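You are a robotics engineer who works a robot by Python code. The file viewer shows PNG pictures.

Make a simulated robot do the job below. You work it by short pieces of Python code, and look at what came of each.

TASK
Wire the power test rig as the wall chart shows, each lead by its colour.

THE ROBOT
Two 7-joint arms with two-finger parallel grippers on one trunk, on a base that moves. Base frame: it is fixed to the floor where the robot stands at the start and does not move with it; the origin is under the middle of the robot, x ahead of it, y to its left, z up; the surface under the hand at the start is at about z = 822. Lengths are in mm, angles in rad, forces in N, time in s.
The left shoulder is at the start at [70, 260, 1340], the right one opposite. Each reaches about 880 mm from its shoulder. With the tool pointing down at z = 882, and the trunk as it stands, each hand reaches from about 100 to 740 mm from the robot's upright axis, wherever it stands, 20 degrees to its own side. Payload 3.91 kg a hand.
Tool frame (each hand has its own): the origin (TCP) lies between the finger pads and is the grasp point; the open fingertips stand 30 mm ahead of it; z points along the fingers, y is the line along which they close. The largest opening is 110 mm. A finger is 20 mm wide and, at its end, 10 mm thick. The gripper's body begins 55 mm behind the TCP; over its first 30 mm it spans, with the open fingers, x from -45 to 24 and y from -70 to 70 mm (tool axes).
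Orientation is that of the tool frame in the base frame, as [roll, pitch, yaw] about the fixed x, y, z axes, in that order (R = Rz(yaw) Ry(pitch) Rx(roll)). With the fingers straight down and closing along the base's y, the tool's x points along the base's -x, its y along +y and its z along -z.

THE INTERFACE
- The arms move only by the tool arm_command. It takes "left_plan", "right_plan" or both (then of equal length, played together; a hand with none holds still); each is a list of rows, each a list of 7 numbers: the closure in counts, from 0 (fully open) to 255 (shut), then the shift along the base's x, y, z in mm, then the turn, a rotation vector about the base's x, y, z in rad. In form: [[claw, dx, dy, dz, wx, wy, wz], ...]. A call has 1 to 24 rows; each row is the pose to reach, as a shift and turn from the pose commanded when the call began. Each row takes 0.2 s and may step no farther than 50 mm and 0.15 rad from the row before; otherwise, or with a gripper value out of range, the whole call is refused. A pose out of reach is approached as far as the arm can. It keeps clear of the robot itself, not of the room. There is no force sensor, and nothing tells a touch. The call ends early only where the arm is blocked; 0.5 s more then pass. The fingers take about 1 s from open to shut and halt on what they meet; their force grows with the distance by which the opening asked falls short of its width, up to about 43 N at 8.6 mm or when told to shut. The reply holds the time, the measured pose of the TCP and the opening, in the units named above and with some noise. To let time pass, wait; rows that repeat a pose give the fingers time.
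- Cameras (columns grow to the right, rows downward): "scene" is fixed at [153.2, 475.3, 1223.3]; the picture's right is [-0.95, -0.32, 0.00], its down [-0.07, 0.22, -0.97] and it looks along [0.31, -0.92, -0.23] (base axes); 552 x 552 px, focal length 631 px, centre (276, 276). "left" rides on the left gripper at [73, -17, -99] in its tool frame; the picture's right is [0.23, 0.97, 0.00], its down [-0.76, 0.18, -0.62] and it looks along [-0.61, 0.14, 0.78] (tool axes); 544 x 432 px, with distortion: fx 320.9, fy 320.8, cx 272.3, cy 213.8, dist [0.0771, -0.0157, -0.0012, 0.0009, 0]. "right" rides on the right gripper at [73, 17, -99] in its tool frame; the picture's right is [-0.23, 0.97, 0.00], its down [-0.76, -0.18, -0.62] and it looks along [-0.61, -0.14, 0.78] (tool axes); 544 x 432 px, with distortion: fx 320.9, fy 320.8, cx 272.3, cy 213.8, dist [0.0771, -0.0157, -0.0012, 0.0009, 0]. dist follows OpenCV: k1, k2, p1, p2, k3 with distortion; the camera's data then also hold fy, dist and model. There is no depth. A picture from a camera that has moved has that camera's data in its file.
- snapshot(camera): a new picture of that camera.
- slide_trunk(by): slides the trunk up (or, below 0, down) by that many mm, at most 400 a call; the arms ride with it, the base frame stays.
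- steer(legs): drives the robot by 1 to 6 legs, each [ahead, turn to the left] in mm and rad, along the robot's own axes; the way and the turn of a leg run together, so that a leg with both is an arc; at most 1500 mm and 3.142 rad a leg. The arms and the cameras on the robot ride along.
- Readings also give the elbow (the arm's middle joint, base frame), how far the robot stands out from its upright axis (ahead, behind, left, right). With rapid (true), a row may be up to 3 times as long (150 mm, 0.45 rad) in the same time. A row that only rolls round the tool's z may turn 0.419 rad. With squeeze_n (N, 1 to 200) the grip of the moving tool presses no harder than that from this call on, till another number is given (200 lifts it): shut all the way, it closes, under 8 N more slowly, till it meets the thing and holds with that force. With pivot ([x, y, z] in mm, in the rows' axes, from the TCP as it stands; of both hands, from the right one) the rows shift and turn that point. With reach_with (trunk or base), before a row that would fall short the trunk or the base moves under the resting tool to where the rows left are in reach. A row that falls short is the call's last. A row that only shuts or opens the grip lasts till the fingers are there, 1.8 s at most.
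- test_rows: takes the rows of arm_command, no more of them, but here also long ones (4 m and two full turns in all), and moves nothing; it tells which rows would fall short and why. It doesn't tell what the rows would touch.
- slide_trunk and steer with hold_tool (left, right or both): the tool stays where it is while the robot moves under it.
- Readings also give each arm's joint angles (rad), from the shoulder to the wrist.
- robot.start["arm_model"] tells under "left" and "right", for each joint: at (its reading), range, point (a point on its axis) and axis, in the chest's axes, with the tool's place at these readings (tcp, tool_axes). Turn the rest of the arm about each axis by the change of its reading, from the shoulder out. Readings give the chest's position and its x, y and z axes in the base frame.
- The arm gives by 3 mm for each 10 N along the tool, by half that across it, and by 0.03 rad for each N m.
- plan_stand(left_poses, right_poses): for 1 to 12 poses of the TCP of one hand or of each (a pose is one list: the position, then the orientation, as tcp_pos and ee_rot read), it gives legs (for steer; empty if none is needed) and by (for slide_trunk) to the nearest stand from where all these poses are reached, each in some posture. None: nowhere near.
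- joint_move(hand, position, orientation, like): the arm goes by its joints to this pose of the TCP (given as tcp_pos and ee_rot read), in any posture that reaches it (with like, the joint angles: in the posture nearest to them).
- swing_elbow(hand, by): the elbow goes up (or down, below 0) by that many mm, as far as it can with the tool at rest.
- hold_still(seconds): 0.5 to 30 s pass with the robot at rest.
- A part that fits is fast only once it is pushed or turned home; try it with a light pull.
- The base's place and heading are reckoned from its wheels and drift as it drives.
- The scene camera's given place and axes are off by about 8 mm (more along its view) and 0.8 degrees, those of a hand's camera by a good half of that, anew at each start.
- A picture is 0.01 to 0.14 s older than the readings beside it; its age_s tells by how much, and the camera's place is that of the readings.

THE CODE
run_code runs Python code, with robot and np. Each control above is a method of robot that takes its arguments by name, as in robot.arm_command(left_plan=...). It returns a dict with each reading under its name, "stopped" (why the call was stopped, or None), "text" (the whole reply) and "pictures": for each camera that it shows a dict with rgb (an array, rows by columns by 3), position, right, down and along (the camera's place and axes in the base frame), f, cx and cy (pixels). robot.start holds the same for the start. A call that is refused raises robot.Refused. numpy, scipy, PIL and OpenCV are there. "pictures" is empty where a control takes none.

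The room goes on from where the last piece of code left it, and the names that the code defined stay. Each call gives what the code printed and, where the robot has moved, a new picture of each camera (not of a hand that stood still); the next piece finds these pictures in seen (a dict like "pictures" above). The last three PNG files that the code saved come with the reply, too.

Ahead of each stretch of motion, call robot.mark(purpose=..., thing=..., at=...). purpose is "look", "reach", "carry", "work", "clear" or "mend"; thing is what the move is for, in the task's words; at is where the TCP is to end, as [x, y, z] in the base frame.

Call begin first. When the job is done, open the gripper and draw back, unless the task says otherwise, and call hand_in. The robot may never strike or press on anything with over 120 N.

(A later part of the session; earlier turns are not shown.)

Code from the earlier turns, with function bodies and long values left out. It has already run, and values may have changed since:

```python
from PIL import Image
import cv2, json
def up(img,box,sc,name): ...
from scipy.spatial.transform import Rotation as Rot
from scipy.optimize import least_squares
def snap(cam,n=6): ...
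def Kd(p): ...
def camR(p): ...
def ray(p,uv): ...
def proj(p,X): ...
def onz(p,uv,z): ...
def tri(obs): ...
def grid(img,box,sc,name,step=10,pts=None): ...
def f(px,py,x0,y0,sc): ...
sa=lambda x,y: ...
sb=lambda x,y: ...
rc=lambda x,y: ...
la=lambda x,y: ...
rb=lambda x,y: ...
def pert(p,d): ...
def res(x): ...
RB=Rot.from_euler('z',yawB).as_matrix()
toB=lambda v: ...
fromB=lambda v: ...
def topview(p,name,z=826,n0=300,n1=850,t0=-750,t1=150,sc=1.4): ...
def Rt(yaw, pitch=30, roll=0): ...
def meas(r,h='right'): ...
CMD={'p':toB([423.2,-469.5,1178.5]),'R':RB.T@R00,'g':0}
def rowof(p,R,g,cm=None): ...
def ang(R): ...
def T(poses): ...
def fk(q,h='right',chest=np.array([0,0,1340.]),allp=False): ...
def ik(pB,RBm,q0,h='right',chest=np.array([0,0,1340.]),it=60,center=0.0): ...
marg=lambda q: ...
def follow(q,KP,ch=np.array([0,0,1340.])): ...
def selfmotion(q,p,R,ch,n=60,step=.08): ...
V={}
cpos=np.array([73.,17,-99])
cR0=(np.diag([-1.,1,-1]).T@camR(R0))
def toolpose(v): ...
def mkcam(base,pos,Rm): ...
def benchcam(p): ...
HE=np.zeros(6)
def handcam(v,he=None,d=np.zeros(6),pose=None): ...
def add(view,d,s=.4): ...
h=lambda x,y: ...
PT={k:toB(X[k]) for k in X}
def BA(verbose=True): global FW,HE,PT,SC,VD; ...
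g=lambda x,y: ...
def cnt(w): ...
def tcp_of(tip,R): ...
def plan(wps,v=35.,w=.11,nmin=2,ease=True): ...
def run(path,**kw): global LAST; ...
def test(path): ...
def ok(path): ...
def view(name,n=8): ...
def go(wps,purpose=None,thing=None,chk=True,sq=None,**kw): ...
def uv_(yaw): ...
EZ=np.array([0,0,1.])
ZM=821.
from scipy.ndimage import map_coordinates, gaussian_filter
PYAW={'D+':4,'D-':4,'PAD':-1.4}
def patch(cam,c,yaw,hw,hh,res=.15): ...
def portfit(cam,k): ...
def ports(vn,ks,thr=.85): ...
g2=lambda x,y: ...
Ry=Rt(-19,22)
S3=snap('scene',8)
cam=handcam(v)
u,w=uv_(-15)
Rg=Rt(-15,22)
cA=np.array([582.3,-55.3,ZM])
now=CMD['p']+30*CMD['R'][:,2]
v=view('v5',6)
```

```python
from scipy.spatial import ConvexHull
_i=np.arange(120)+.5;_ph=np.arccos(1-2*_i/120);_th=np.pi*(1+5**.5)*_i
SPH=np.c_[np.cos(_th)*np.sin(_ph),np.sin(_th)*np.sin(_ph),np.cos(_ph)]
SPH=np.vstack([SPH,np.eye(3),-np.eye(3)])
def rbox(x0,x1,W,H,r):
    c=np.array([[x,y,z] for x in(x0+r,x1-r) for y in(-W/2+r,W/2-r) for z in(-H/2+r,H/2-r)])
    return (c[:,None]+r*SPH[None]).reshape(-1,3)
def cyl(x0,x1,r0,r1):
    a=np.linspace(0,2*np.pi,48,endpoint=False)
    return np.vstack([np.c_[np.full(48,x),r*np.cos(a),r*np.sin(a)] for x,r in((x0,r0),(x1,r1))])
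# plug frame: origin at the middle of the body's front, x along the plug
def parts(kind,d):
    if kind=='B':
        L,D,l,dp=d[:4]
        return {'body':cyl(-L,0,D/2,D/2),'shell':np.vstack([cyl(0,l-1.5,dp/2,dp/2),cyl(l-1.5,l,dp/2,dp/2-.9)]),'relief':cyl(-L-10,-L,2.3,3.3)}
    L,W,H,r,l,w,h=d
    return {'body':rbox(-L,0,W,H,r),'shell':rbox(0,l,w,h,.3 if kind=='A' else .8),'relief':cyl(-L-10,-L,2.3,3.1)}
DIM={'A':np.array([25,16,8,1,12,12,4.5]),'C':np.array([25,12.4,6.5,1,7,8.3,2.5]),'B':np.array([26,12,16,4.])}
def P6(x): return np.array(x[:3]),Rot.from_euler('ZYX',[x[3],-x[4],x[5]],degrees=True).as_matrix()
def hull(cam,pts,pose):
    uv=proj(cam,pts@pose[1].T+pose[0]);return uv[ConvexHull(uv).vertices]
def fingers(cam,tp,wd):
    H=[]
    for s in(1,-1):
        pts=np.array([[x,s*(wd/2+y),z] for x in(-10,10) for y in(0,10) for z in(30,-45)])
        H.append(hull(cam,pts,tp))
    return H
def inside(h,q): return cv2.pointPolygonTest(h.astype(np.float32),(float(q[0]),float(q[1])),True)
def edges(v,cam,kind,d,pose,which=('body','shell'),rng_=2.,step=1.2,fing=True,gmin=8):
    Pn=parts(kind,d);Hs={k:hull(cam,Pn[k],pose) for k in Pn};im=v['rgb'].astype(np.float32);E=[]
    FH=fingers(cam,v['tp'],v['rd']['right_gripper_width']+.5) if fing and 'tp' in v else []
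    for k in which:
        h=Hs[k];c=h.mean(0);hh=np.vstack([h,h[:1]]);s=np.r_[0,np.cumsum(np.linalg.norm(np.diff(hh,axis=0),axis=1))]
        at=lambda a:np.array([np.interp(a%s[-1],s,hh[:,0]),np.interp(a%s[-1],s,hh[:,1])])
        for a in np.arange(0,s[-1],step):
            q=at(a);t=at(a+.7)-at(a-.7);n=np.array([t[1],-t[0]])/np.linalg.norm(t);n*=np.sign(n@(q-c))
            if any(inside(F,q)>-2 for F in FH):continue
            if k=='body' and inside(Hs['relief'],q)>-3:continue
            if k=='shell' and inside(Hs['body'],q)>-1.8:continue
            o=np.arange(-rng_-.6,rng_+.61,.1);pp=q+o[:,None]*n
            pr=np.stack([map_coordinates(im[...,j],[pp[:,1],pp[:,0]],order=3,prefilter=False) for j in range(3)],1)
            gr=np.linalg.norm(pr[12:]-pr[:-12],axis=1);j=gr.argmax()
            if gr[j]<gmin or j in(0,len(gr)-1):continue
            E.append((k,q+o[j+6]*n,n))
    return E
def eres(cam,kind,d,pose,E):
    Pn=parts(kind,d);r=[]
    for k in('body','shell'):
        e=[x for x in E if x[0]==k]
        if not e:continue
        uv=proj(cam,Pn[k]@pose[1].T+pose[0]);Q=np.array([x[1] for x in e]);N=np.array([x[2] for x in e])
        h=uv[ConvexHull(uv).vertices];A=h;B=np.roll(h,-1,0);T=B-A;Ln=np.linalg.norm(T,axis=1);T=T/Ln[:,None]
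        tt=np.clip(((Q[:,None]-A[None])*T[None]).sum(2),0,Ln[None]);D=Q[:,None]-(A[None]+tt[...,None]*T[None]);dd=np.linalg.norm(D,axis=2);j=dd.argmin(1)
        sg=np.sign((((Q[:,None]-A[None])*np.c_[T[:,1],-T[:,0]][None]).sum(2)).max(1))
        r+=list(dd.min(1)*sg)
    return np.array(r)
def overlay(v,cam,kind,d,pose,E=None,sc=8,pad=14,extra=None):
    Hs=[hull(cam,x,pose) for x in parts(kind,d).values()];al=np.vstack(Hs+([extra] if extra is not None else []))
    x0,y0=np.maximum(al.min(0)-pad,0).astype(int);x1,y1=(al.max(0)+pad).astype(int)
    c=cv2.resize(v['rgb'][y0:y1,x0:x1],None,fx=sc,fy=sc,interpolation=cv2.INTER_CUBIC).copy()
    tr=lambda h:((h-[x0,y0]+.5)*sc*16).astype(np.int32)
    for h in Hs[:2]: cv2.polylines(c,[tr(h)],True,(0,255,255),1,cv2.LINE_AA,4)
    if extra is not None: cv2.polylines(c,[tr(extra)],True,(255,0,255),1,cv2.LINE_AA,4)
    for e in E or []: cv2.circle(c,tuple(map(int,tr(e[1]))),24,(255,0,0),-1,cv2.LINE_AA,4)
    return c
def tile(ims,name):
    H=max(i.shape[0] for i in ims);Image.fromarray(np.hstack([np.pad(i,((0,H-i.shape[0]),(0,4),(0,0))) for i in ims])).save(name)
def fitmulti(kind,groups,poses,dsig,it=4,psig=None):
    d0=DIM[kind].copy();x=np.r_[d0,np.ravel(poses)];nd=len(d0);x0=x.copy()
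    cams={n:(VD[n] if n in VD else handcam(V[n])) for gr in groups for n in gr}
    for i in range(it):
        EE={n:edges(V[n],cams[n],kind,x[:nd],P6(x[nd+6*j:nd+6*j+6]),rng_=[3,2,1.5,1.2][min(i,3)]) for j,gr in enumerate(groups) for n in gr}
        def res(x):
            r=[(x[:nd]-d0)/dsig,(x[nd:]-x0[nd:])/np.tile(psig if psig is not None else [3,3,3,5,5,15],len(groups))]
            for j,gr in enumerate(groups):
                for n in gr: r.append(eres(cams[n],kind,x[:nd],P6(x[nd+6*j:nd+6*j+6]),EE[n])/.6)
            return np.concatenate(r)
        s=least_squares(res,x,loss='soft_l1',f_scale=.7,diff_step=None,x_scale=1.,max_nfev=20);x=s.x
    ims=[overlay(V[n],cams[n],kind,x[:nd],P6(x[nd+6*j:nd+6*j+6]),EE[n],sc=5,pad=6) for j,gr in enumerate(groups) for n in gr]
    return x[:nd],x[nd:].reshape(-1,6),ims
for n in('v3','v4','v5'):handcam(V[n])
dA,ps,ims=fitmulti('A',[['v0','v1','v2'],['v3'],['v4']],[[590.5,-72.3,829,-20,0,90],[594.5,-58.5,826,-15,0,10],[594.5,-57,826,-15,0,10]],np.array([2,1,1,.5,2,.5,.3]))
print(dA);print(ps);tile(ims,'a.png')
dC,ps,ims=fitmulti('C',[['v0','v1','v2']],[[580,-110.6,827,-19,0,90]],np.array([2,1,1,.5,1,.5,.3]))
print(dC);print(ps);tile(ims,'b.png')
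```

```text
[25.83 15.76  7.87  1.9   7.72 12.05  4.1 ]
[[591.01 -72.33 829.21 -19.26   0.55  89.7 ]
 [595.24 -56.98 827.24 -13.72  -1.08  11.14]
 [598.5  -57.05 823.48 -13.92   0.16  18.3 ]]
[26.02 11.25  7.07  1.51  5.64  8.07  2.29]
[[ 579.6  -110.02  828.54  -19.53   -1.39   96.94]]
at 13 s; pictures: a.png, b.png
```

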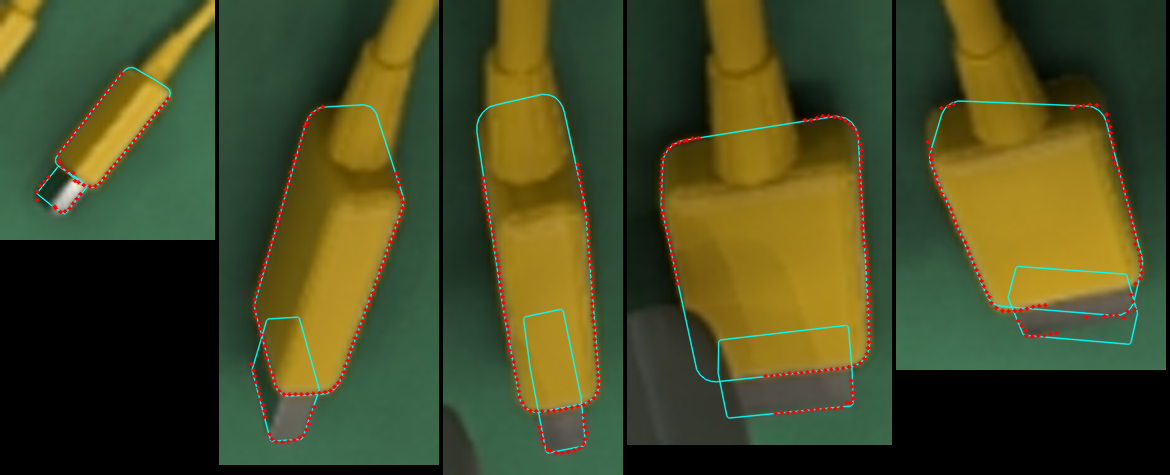

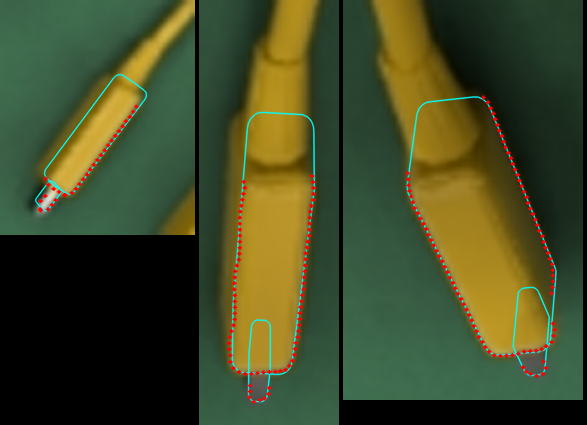

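```python
DIM['A']=np.array([26,15.9,7.9,1.8,7.8,12,4.2])
dA,ps,ims=fitmulti('A',[['v0','v1','v2'],['v4'],['v5']],[[591,-72.3,829.2,-19.3,0,90],[595,-56.5,825.2,-15,0,0],[595,-58.3,825.2,-15,0,0]],np.array([.3,.3,.3,.3,.5,.3,.3]),psig=[3,3,3,5,5,5])
print(dA);print(ps);tile(ims,'a.png')
DIM['C']=np.array([26,12.2,7,1.8,6.5,8.3,2.5])
dC,ps2,ims=fitmulti('C',[['v0','v1','v2']],[[579.6,-110.4,827.2,-19.5,0,90]],np.array([1,1,1,.3,1,.5,.3]),psig=[3,3,3,5,5,1])
print(dC);print(ps2);tile(ims,'b.png')
```

```text
[25.92 15.67  7.9   1.87  7.74 12.02  4.1 ]
[[591.02 -72.32 829.2  -19.19   0.44  89.8 ]
 [595.87 -56.05 823.94 -13.92  -1.11  -0.87]
 [594.55 -57.52 825.07 -14.75  -0.68   0.07]]
[26.22 11.67  7.08  1.76  5.72  7.98  2.27]
[[ 579.57 -110.01  828.57  -19.47   -1.07   96.71]]
at 13 s; pictures: a.png, b.png
```

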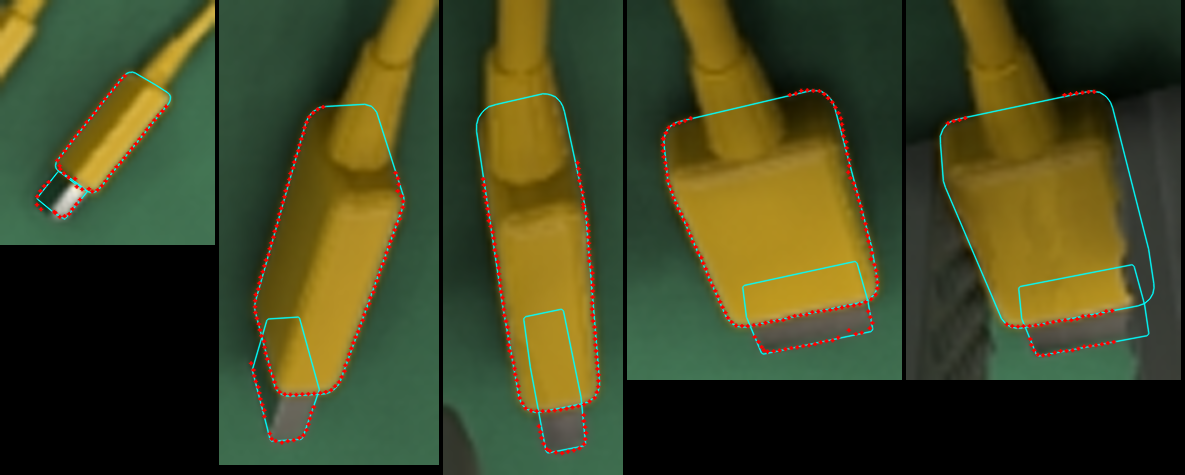

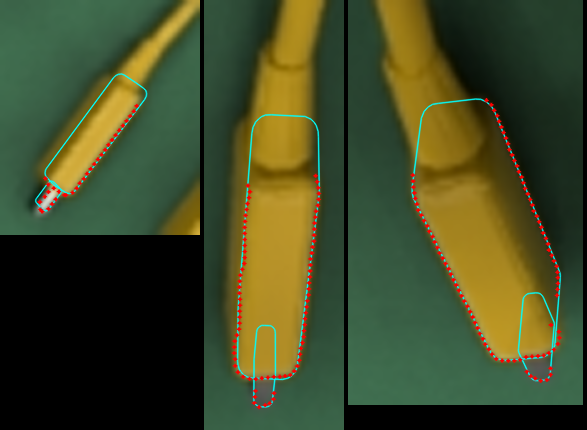

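```python
DIM['A']=dA;DIM['C']=np.array([26,12.2,7,1.8,6.3,8.2,2.4]);ZM=821.2
def totool(v,pose): tp,tR=v['tp'];return tR.T@(pose[0]-tp),tR.T@pose[1]
G=totool(V['v5'],P6(ps[2]));print(G[0],Rot.from_matrix(G[1]@Rt(0,22)).as_euler('xyz',degrees=True))
G=(G[0],Rt(0,22).T)
PYAW.update({'5V':.3,'9V':.3,'T+':-.2,'T-':-.2,'OUT':-.2,'IN':-.2})
def tool_for(k,gap,off=(0,0),Gp=None):
    """tool pose with the plug's body front `gap` mm before port k"""
    Gp=Gp or G;yaw=PYAW[k];u,w=uv_(yaw);Rp=Rot.from_euler('z',yaw,degrees=True).as_matrix()
    R=Rp@Gp[1].T;return PT[k]-gap*u+off[0]*w+off[1]*EZ-R@Gp[0],R
pp,Rp=tool_for('5V',22)
p0=CMD['p'].copy()
go([(p0+[2,-4,35],Rg,0),(np.array([590,-170,935.]),Rt(-10,22),0),(np.array([605,-320,915.]),Rt(-2,22),0),(pp+[-12,3,3],Rp,0),(pp,Rp,0)],'carry','yellow USB-A plug',v=30)
v=view('v6')
grid(v['rgb'],(150,60,420,280),4,'a.png',20)
```

```text
[-12.97   0.21  35.12] [-0.22  0.77 -0.05]
t 16.2 tcp [ 633.67 -374.56  885.3 ] err [ 0.54  0.44 -1.71] ang [ 0.26 22.12 -0.3 ] w 14.6 q [ 0.07  0.5   0.46  1.33 -0.94 -1.02  0.86]
at 16 s; pictures: scene, right, a.png
```

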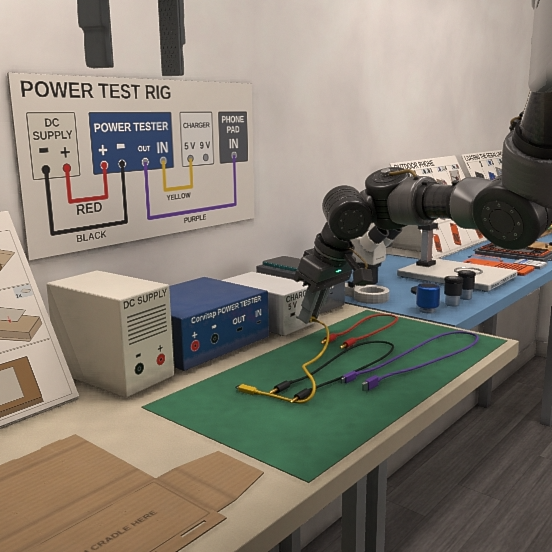

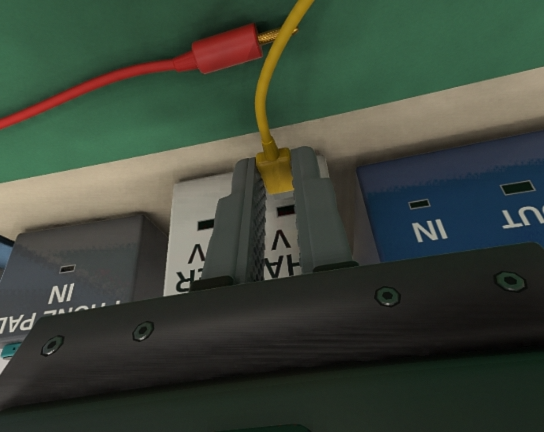

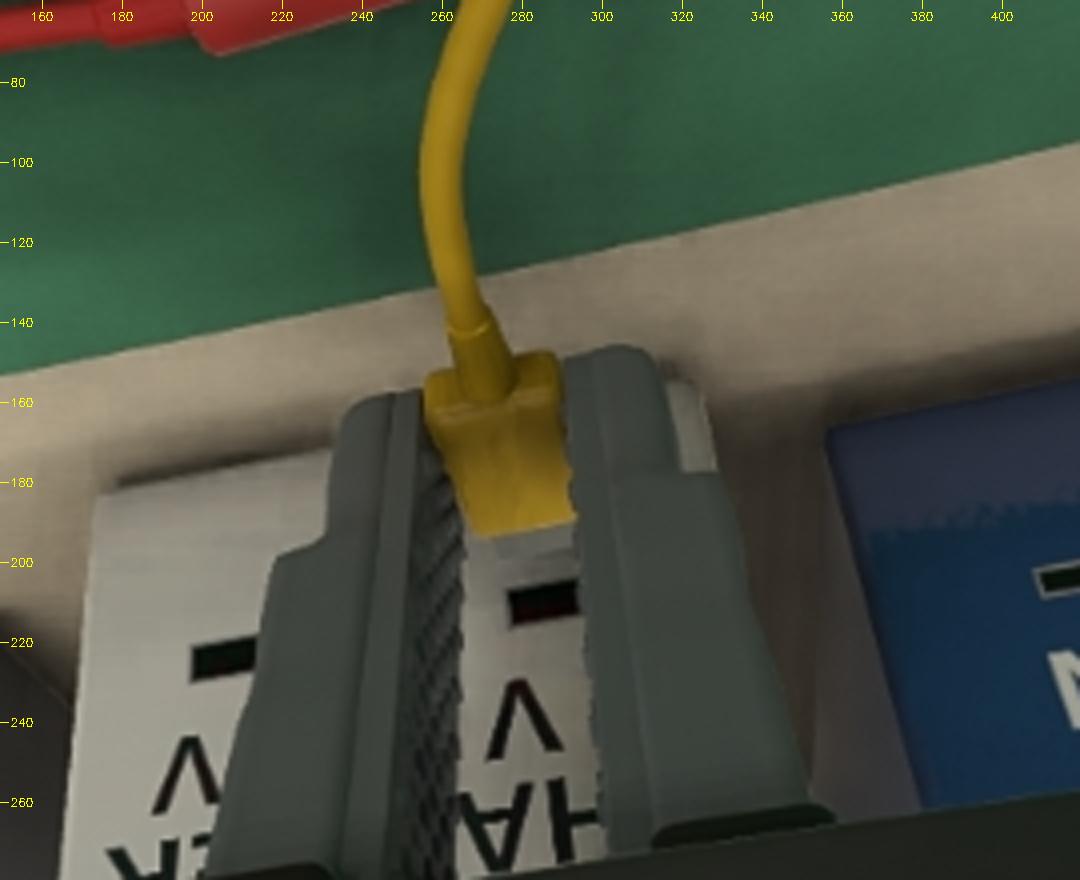

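```python
ports('v6',['IN','OUT','PAD'],.8)
BA()
cam=VD['v6']
def rect(k,W,H):
    u,w=uv_(PYAW[k]);return np.array([PT[k]+a*W/2*w+b*H/2*EZ for a,b in((1,1),(1,-1),(-1,-1),(-1,1))])
def truetool(cam):
    tR=camR(cam)@cR0.T@Rot.from_rotvec(HE[3:]).as_matrix().T
    return cam['position']-tR@(cpos+HE[:3]),tR
def plugnow(cam,Gp=None):
    Gp=Gp or G;tp,tR=truetool(cam);return tp+tR@Gp[0],tR@Gp[1]
tp,tR=truetool(cam);print('tool',tp,tp-CMD['p'],ang(tR))
pn=plugnow(cam);tip=pn[0]+pn[1][:,0]*DIM['A'][4];print('tip-port',tip-PT['5V'])
ims=[overlay(v,cam,'A',DIM['A'],pn,sc=10,extra=proj(cam,rect('5V',12.6,5)))]
tile(ims,'a.png')
tile([np.clip(cv2.resize(patch(cam,PT[k],PYAW[k],10,8,.1)[0],None,fx=1.2,fy=1.2),0,255).astype(np.uint8) for k in('OUT','IN','5V','9V','PAD')],'b.png')
S6=snap('scene',8);grid(S6['rgb'],(225,290,405,415),6.5,'c.png',10,[proj(SC,tip),proj(SC,PT['5V'])])
```

```text
v6 IN [418.75 203.75] [-1.26  0.32] 0.96
v6 OUT [516.9  187.32] [-1.14  0.1 ] 0.98
v6 PAD [ 66.89 268.49] [ 0.69 -0.76] 0.96
cost 20.0 n 118 HE [ 3.49 -1.77 -1.65 -0.05 -0.02 -0.1 ] sd [0.34 0.36 0.63 0.1  0.11 0.11] finger [-0.69 -0.11]
T+ [ 700.9  -148.23  858.76] [0.72 0.49 0.65] maxres 0.2
T- [ 700.86 -192.2   858.76] [0.63 0.51 0.66] maxres 0.3
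OUT [ 700.82 -252.26  858.75] [0.58 0.5  0.65] maxres 0.2
IN [ 700.78 -301.93  858.79] [0.65 0.47 0.65] maxres 0.4
5V [ 680.84 -374.79  859.32] [0.75 0.71 0.8 ] maxres 0.3
9V [ 681.25 -423.07  859.29] [0.78 0.76 0.81] maxres 0.3
PAD [ 707.72 -534.05  859.35] [1.   1.   0.94] maxres 0.3
matFL [654.35  -1.32 821.04] [0.96 0.55 0.84] maxres 0.6
matFR [ 655.17 -588.21  820.96] [1.05 1.13 0.94] maxres 0.3
D+ [697.16 -74.48 858.78] [0.95 0.47 0.71] maxres 0.3
D- [693.61 -30.75 858.78] [1.17 0.51 0.73] maxres 0.3
tool [ 633.91 -374.57  885.76] [ 0.77  0.44 -1.25] [ 0.28 22.04 -0.29]
tip-port [-13.99   0.46  -1.24]
at 16 s; pictures: a.png, b.png, c.png
```

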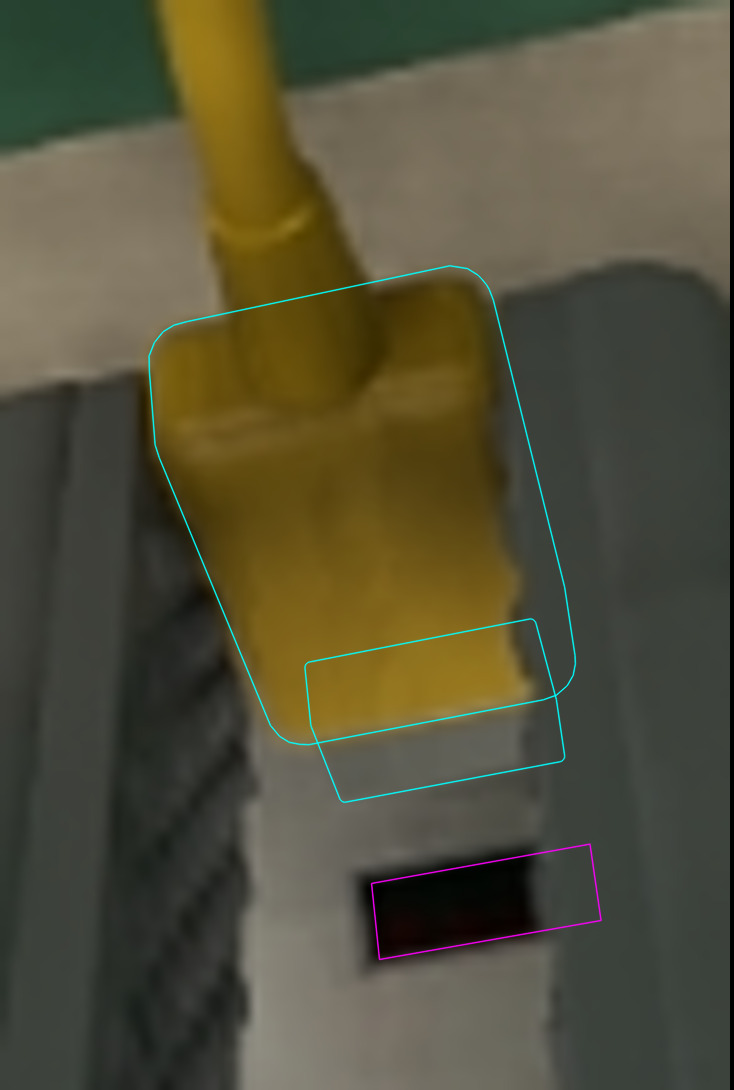

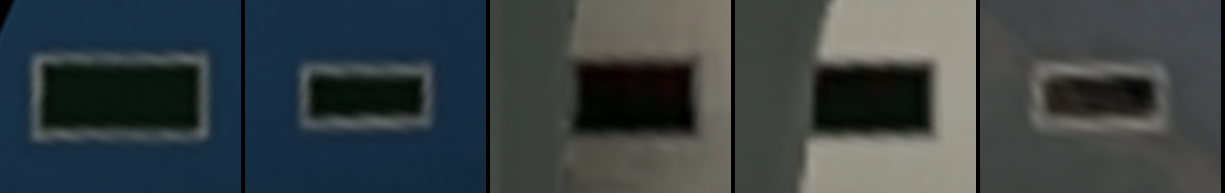

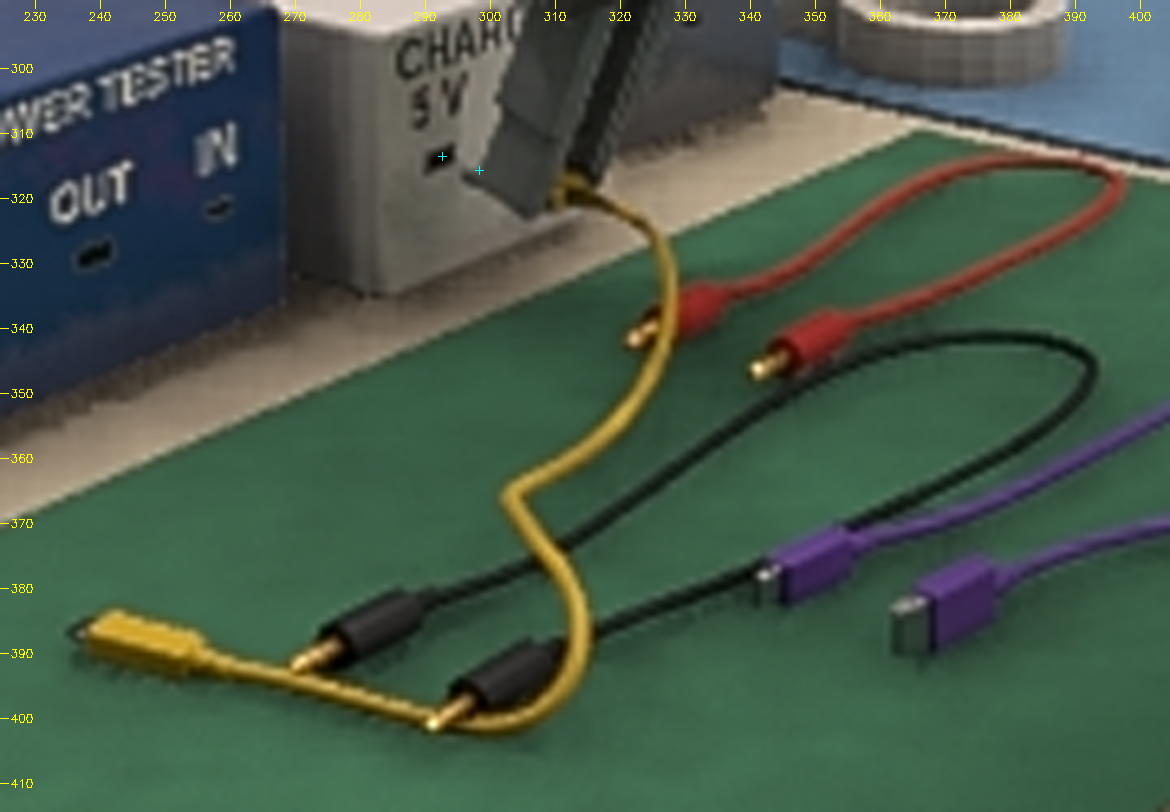

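```python
def errs(cam):
    tp,tR=truetool(cam);return tp-CMD['p'],tR@CMD['R'].T
def cmd_for(k,gap,E,off=(0,0)):
    p,R=tool_for(k,gap,off);return p-E[0],E[1].T@R
E=errs(cam)
pp,Rp=cmd_for('5V',10.3,E)
go([(pp,Rp,0)],'carry','yellow USB-A plug',v=4)
v=view('v7')
def pnp(vn,ks,extra=None,thr=.8):
    v=V[vn];cam=handcam(v);o=dict(extra or {})
    for k in ks:
        uv,d,q=portfit(cam,k)
        if q>thr:o[k]=uv
        else: print('weak',k,q)
    add(vn,o,.25)
    def res(d):
        c=handcam(v,d=d);return np.r_[np.concatenate([(proj(c,PT[k])-uv)/.25 for k,uv in o.items()]),d/[.6,.6,.6,.002,.002,.002]]
    s=least_squares(res,np.zeros(6),x_scale=[1,1,1,.003,.003,.003]);VD[vn]=handcam(v,d=s.x);print('pnp',s.x*[1,1,1,57.3,57.3,57.3],(s.fun[:-6]*.25).round(1))
    return VD[vn]
def status(vn,k,kind,name='a.png',Gp=None):
    cam=VD[vn];tp,tR=truetool(cam);pn=plugnow(cam,Gp);l=DIM[kind][2 if kind=='B' else 4]
    u,w=uv_(PYAW[k]);tip=pn[0]+pn[1][:,0]*l;d=tip-PT[k]
    print('tool err',tp-CMD['p'],'tip-port',np.array([d@u,d@w,d[2]]),'gap',round(-(pn[0]-PT[k])@u,2),'plug ypr',Rot.from_matrix(pn[1]).as_euler('ZYX',degrees=True)*[1,-1,1]-[PYAW[k],0,0])
    if kind=='B':
        a=np.linspace(0,2*np.pi,40);ex=PT[k]+2.4*(np.outer(np.cos(a),w)+np.outer(np.sin(a),EZ))
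    else: ex=rect(k,*{'A':(13.3,5.5),'C':(9.5,3.6)}[kind])
    o=overlay(V[vn],cam,kind,DIM[kind],pn,sc=8,extra=proj(cam,ex))
    al=np.vstack([hull(cam,x,pn) for x in parts(kind,DIM[kind]).values()]+[proj(cam,ex)]);x0,y0=np.maximum(al.min(0)-14,0).astype(int);x1,y1=(al.max(0)+14).astype(int)
    tile([o,cv2.resize(V[vn]['rgb'][y0:y1,x0:x1],None,fx=8,fy=8,interpolation=cv2.INTER_CUBIC)],name)
cam=pnp('v7',['IN','OUT','PAD']);status('v7','5V','A')
```

```text
t 17.1 tcp [ 644.03 -376.66  888.4 ] err [-0.56 -1.04  0.13] ang [ 0.33 22.    0.46] w 14.6 q [ 0.11  0.51  0.45  1.29 -0.94 -1.    0.85]
pnp [-0.35  0.82 -0.63  0.05  0.03  0.03] [ 0.1 -0.1 -0.   0.   0.  -0. ]
tool err [-0.34  0.09 -0.69] tip-port [-3.69 -0.09  0.54] gap 11.44 plug ypr [ 0.01 -0.05  0.51]
at 17 s; pictures: scene, right, a.png
```

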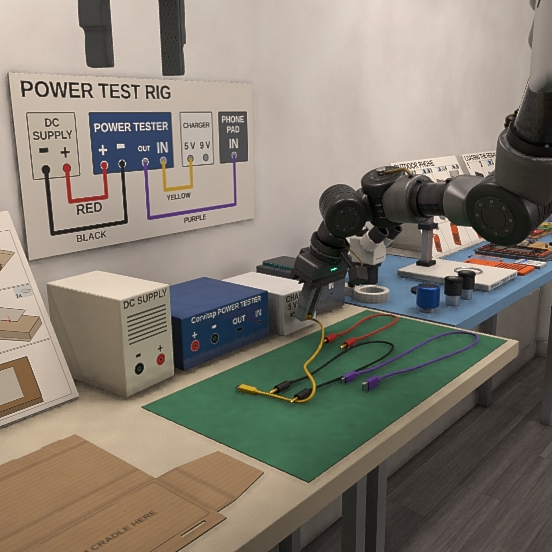

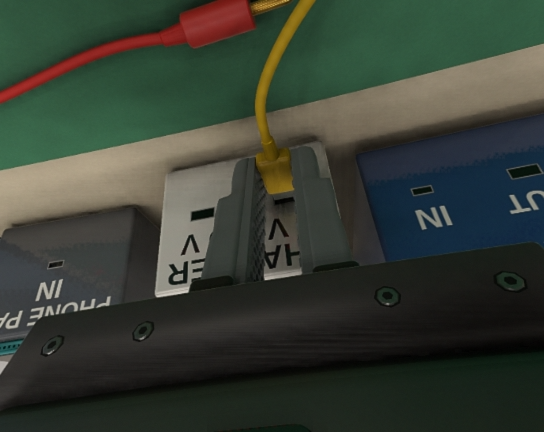

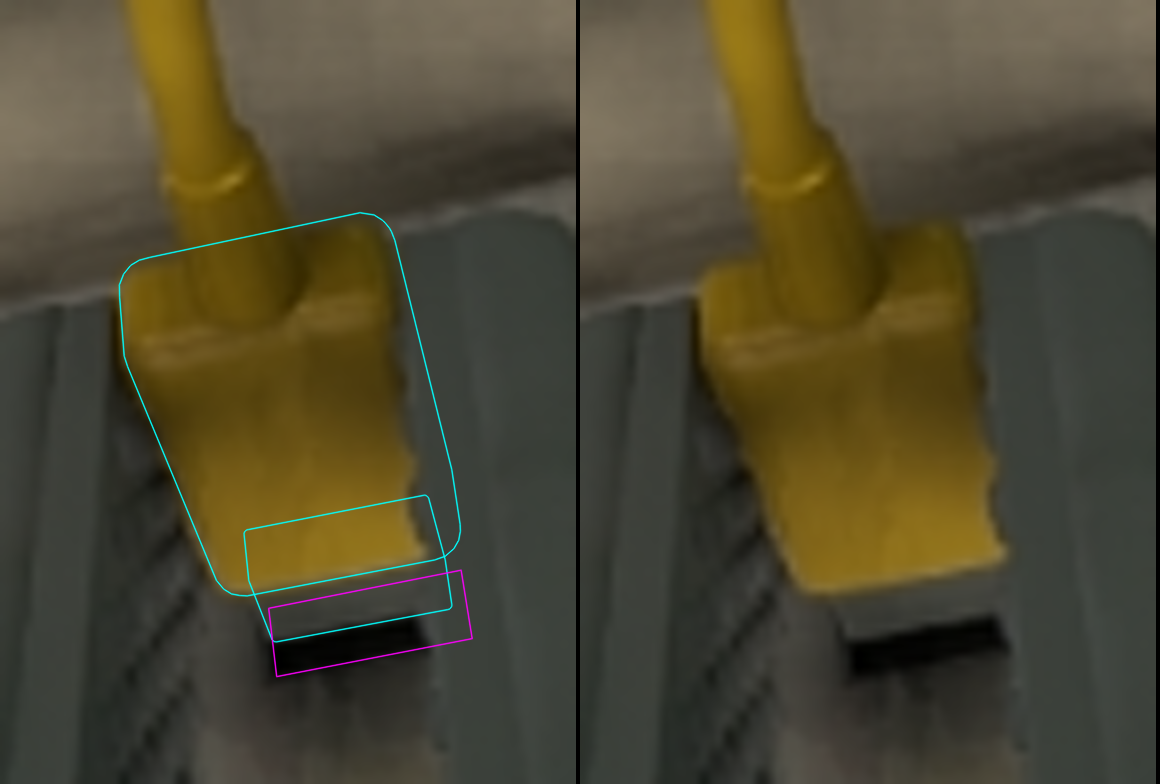

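```python
E=errs(VD['v7']);E=(E[0],np.eye(3))
pp,Rp=cmd_for('5V',4.0,E,off=(0,.1))
go([(pp,Rp,0)],'work','yellow USB-A plug',v=2.5)
v=view('v8');cam=pnp('v8',['IN','OUT','PAD']);status('v8','5V','A')
```

```text
t 18.2 tcp [ 649.39 -376.09  887.5 ] err [-2.62 -0.85 -0.3 ] ang [ 0.17 21.6  -0.08] w 14.6 q [ 0.13  0.52  0.43  1.26 -0.92 -1.01  0.83]
weak OUT 0.38357290625572205
pnp [ 0.07  0.49  0.49  0.03 -0.02  0.01] [ 0.1  0.  -0.   0. ]
tool err [-1.83  0.35 -0.29] tip-port [2.07 0.19 0.28] gap 5.68 plug ypr [-0.11 -0.38 -0.02]
at 18 s; pictures: scene, right, a.png
```

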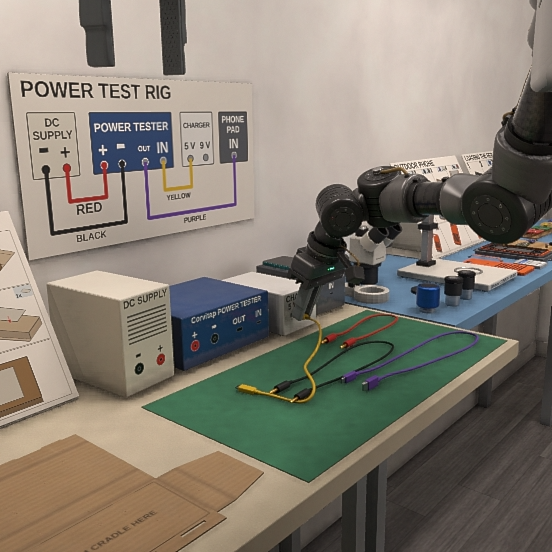

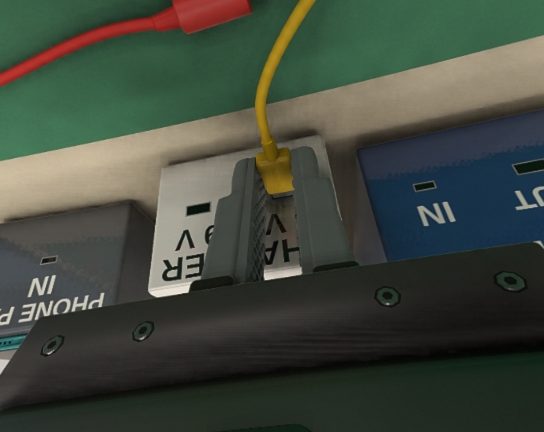

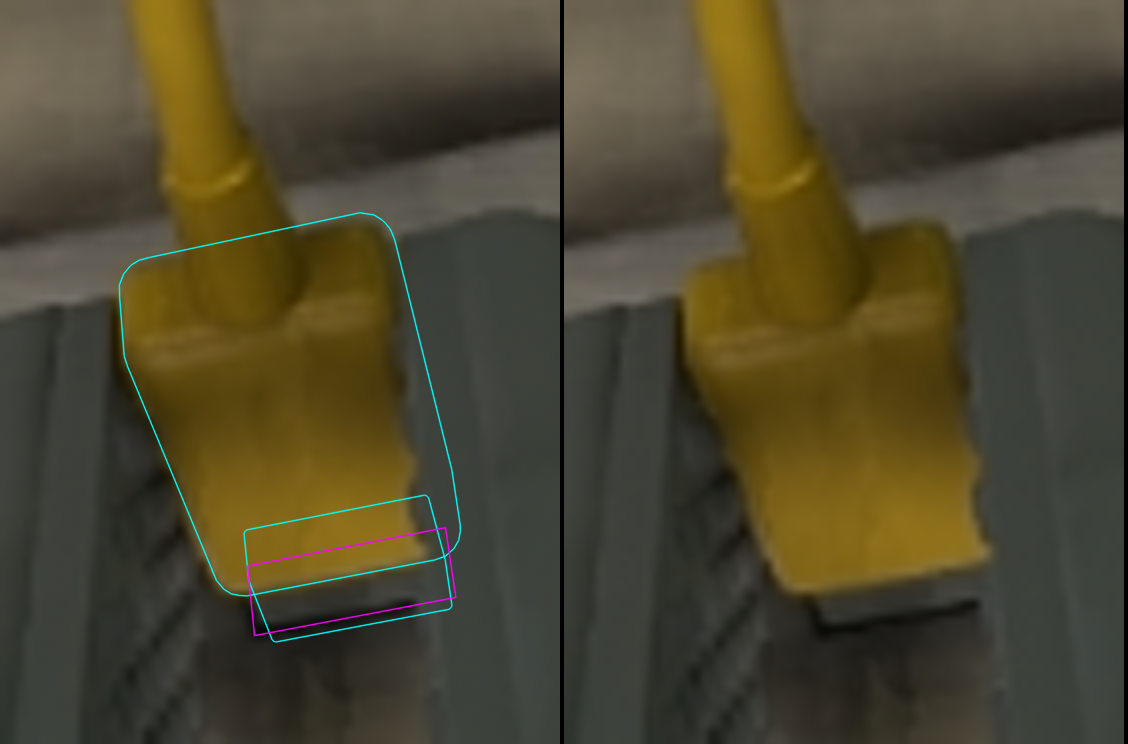

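```python
u,w=uv_(PYAW['5V'])
go([(CMD['p']+u*7.5,CMD['R'],0)],'work','yellow USB-A plug',v=2.5)
v=view('v9');cam=pnp('v9',['IN','PAD']);status('v9','5V','A')
print(portfit(cam,'9V'))
```

```text
t 19.1 tcp [ 656.35 -376.08  887.8 ] err [-3.15 -0.87 -0.  ] ang [ 0.19 21.37 -0.03] w 14.6 q [ 0.15  0.53  0.42  1.23 -0.91 -1.01  0.82]
pnp [-0.66  0.92  0.14  0.01  0.01  0.02] [ 0.1 -0.  -0.  -0. ]
tool err [-3.75 -0.04 -0.2 ] tip-port [ 7.52 -0.15  0.22] gap 0.23 plug ypr [-0.04 -0.64 -0.03]
(array([194.29, 203.26]), array([ 0.48, -0.11]), np.float64(0.9839284420013428))
at 19 s; pictures: scene, right, a.png
```

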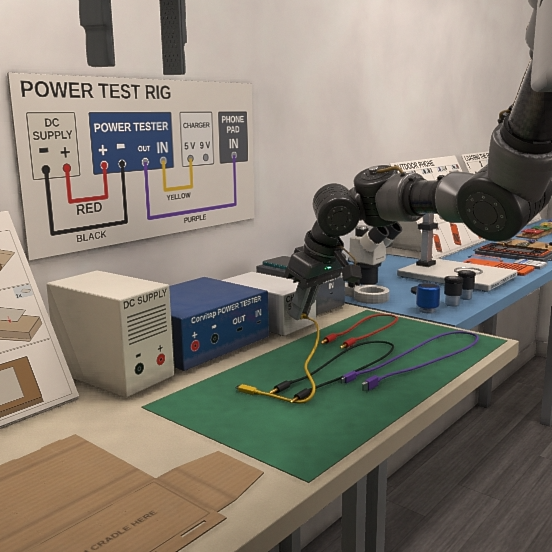

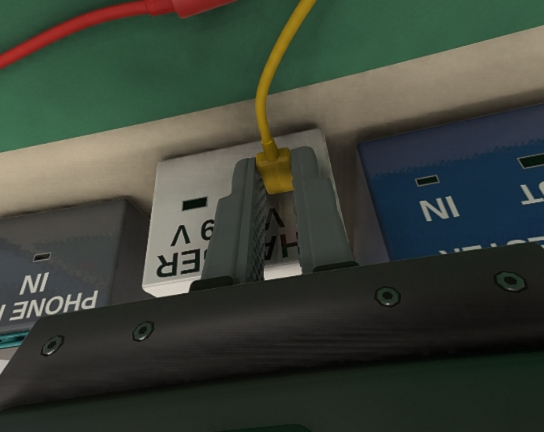

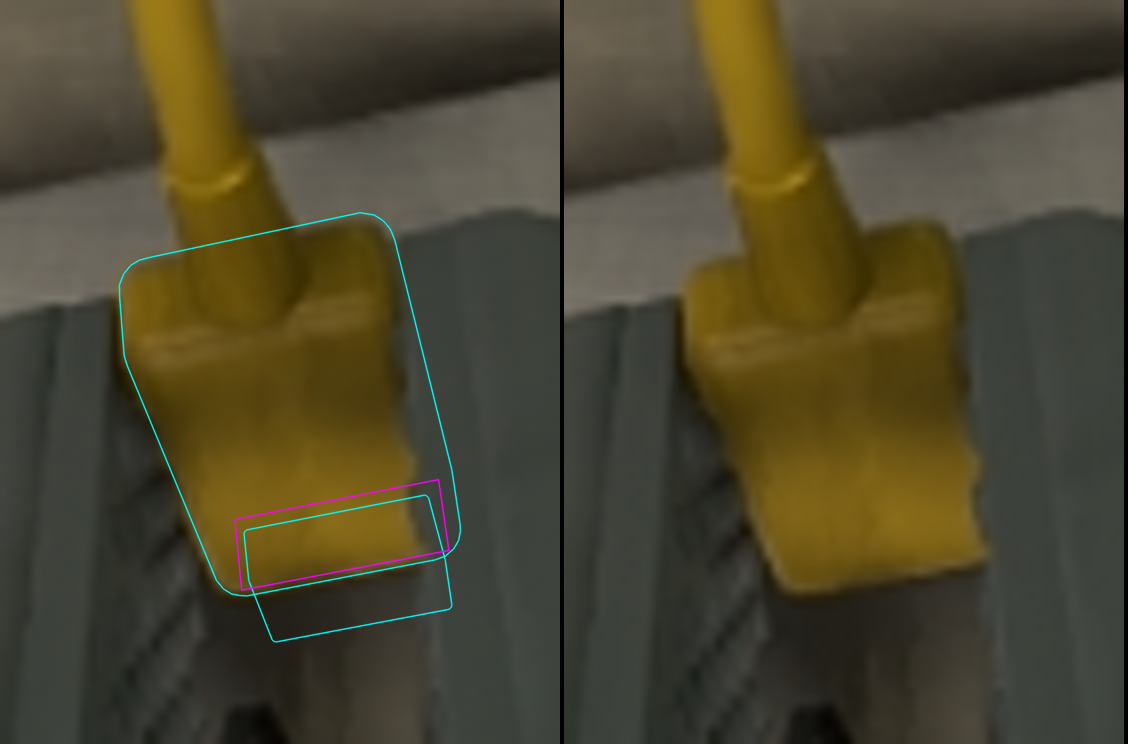

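```python
go([(CMD['p']+u*2,CMD['R'],0)],'work','yellow USB-A plug',v=2.5,nmin=1)
v=view('v10',5);cam=pnp('v10',['IN','PAD']);status('v10','5V','A');print(portfit(cam,'9V'))
```

```text
t 19.5 tcp [ 655.49 -374.7   887.7 ] err [-6.01  0.5  -0.1 ] ang [ 0.2  21.26 -0.03] w 14.6 q [ 0.16  0.53  0.41  1.22 -0.91 -1.01  0.82]
pnp [ 0.27 -0.27 -0.23 -0.02  0.    0.01] [-0. -0.  0.  0.]
tool err [-5.6  -0.05 -0.05] tip-port [ 7.59 -0.16  0.28] gap 0.15 plug ypr [-0.05 -0.79 -0.04]
(array([194.14, 203.04]), array([ 0.41, -0.13]), np.float64(0.985427737236023))
at 20 s; pictures: scene, a.png
```

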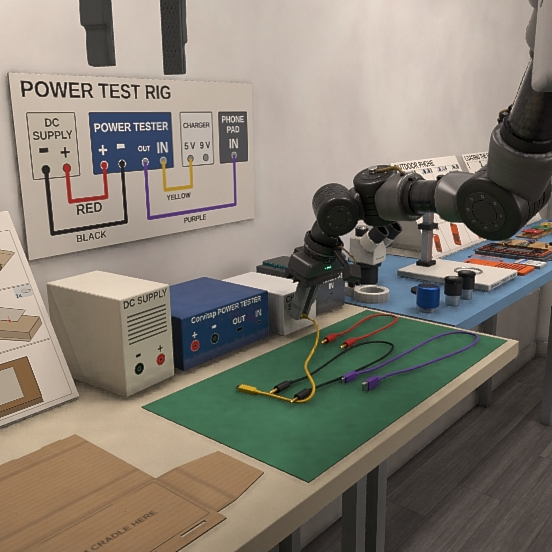

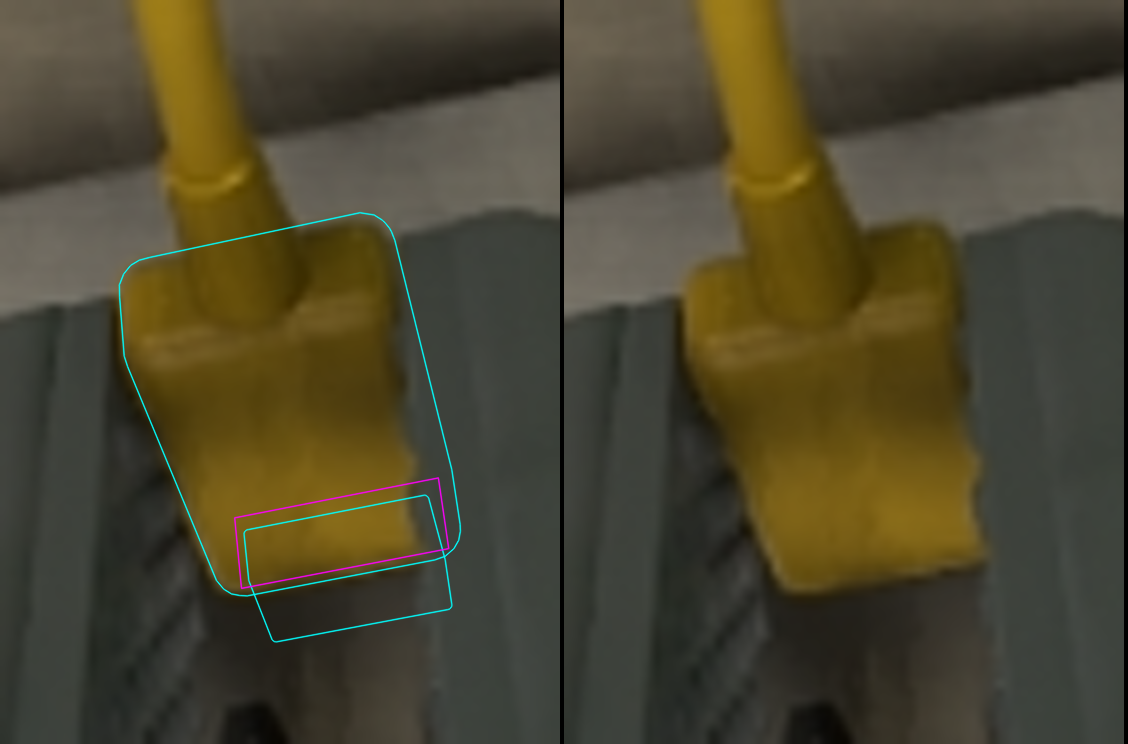

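```python
go([(CMD['p']-u*6.2,CMD['R'],0)],'work','yellow USB-A plug',v=4,nmin=2)
v=view('v11',5);cam=pnp('v11',['IN','PAD']);status('v11','5V','A');print(portfit(cam,'9V'))
S=snap('scene',8);grid(S['rgb'],(225,350,345,415),9,'b.png',10)
topview(mkcam(S,fromB(SC['position']),RB@camR(SC)),'c.png',z=825,n0=420,n1=700,t0=-440,t1=-60,sc=3.2);
```

```text
t 20.2 tcp [ 655.74 -374.49  887.4 ] err [ 0.44  0.73 -0.4 ] ang [ 0.23 21.83  0.19] w 14.6 q [ 0.14  0.52  0.42  1.24 -0.9  -1.    0.82]
pnp [ 0.48 -0.26  0.08 -0.05 -0.01  0.04] [-0. -0.  0.  0.]
tool err [ 1.31  0.19 -0.36] tip-port [8.62 0.08 0.33] gap -0.87 plug ypr [-0.07 -0.16  0.06]
(array([194.06, 203.04]), array([1.08, 0.45]), np.float64(0.9853026270866394))
at 20 s; pictures: scene, a.png, b.png, c.png
```

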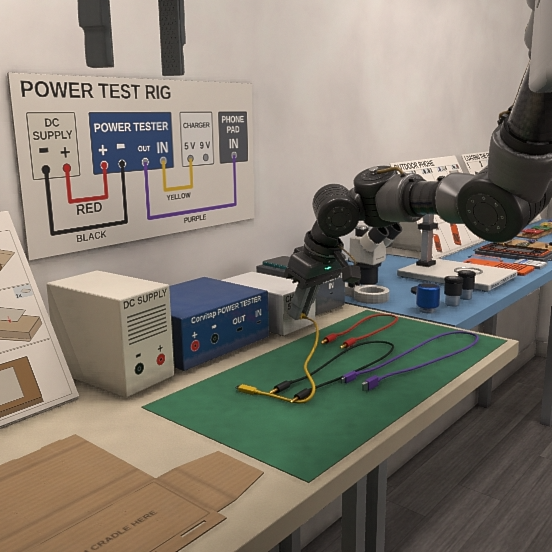

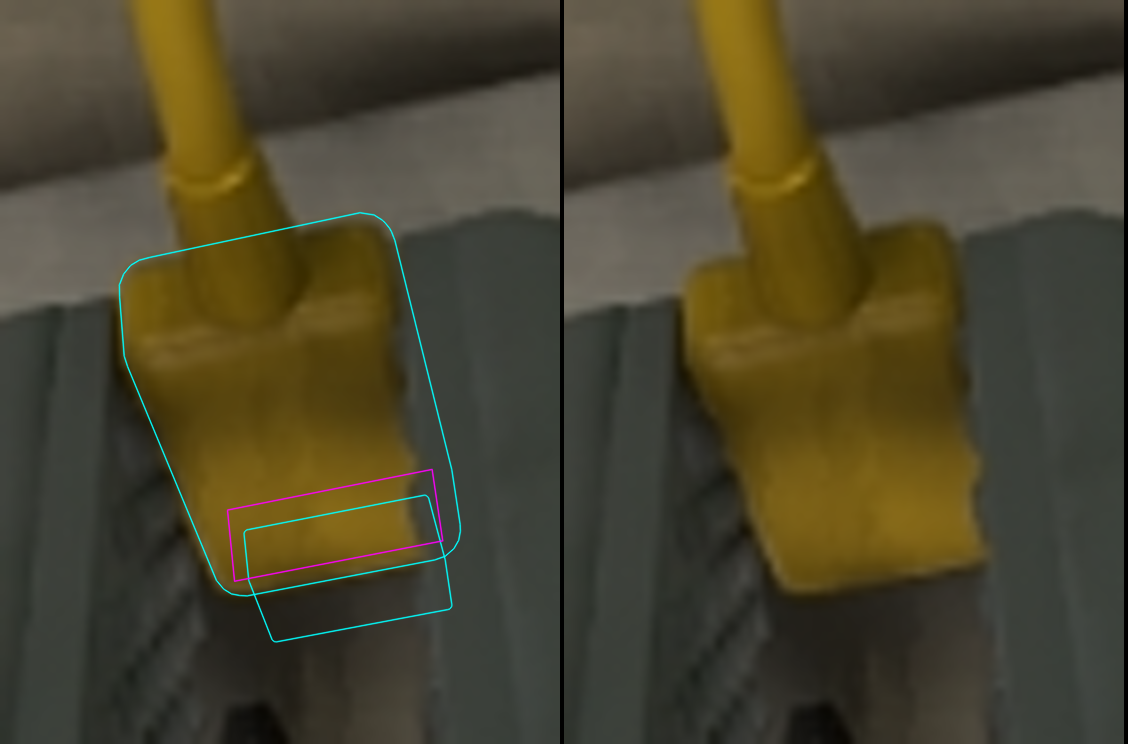

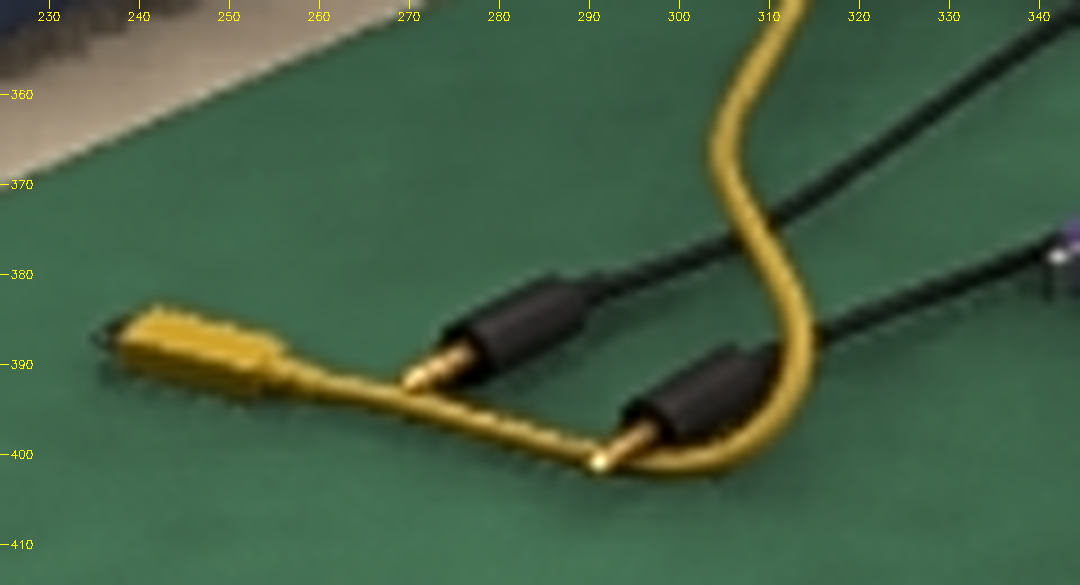

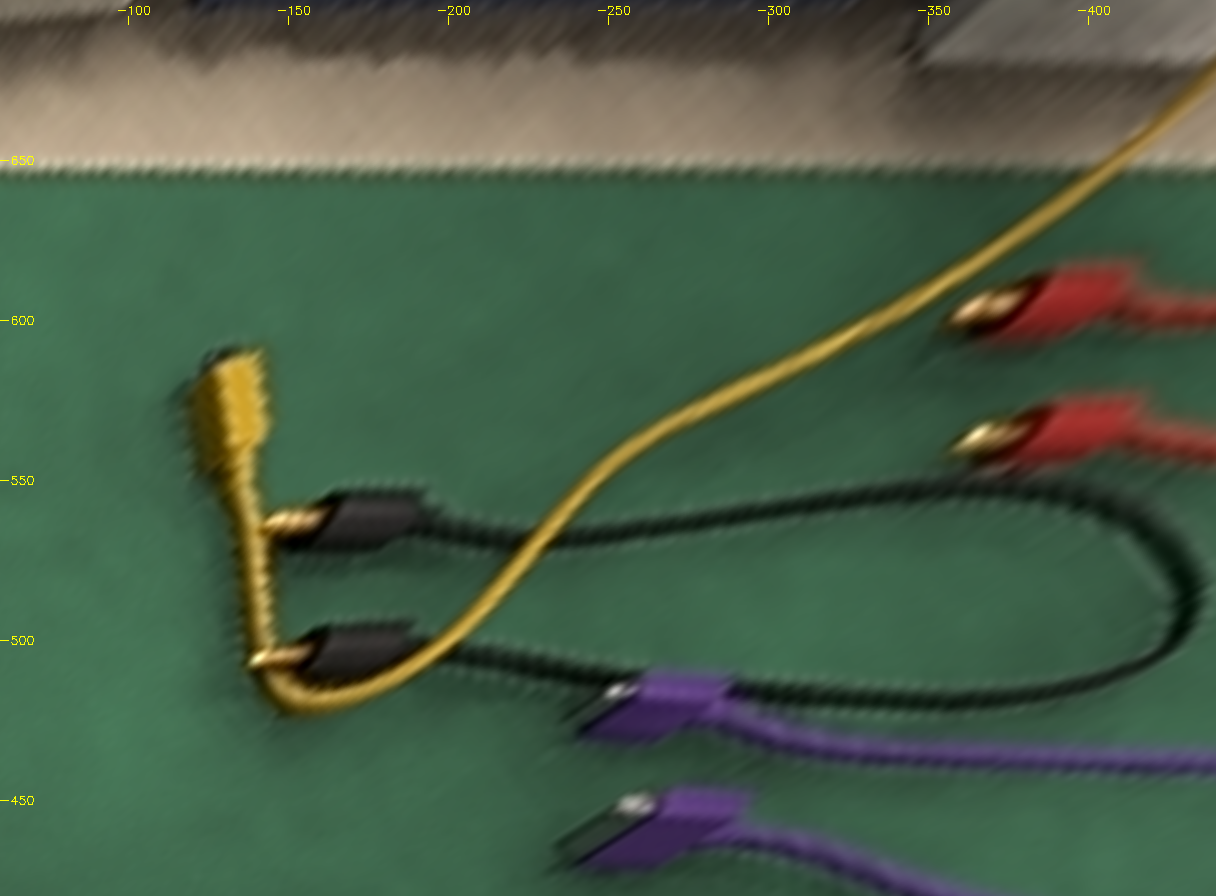

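```python
p0=CMD['p'].copy();R0_=CMD['R'].copy()
robot.mark(purpose='clear',thing='yellow USB-A plug',at=list(map(float,fromB(p0+[-10,0,30]))))
run([(p0+u*.5,R0_,cnt(32))]*3)
Rc_=Rt(8,22);cC=np.array([568,-127,ZM])
go([(p0+[-10,1,28],R0_,32),(np.array([595,-270,920.]),Rt(4,22),32),(tcp_of(cC+EZ*32,Rc_)+[0,-8,8],Rc_,32),(tcp_of(cC+EZ*26,Rc_),Rc_,32)],'reach','yellow USB-C plug',v=35)
v=view('v12');cam=handcam(v)
grid(v['rgb'],(120,0,420,230),4,'a.png',20)
S=snap('scene',8);grid(S['rgb'],(270,290,350,340),12,'b.png',10)
topview(mkcam(v,fromB(cam['position']),RB@camR(cam)),'c.png',z=826,n0=490,n1=640,t0=-210,t1=-60,sc=6);
```

```text
t 21.4 tcp [ 654.81 -375.71  887.2 ] err [-0.99 -0.48 -0.6 ] ang [ 0.04 22.    0.02] w 31.9 q [ 0.14  0.52  0.42  1.25 -0.9  -1.    0.82]
t 24.0 tcp [ 557.99 -128.28  875.7 ] err [1.12 0.29 0.68] ang [ 7.74 22.17 -0.08] w 31.9 q [ 0.05  0.35 -0.14  1.69 -0.67 -1.25  1.11]
at 24 s; pictures: scene, right, a.png, b.png, c.png
```

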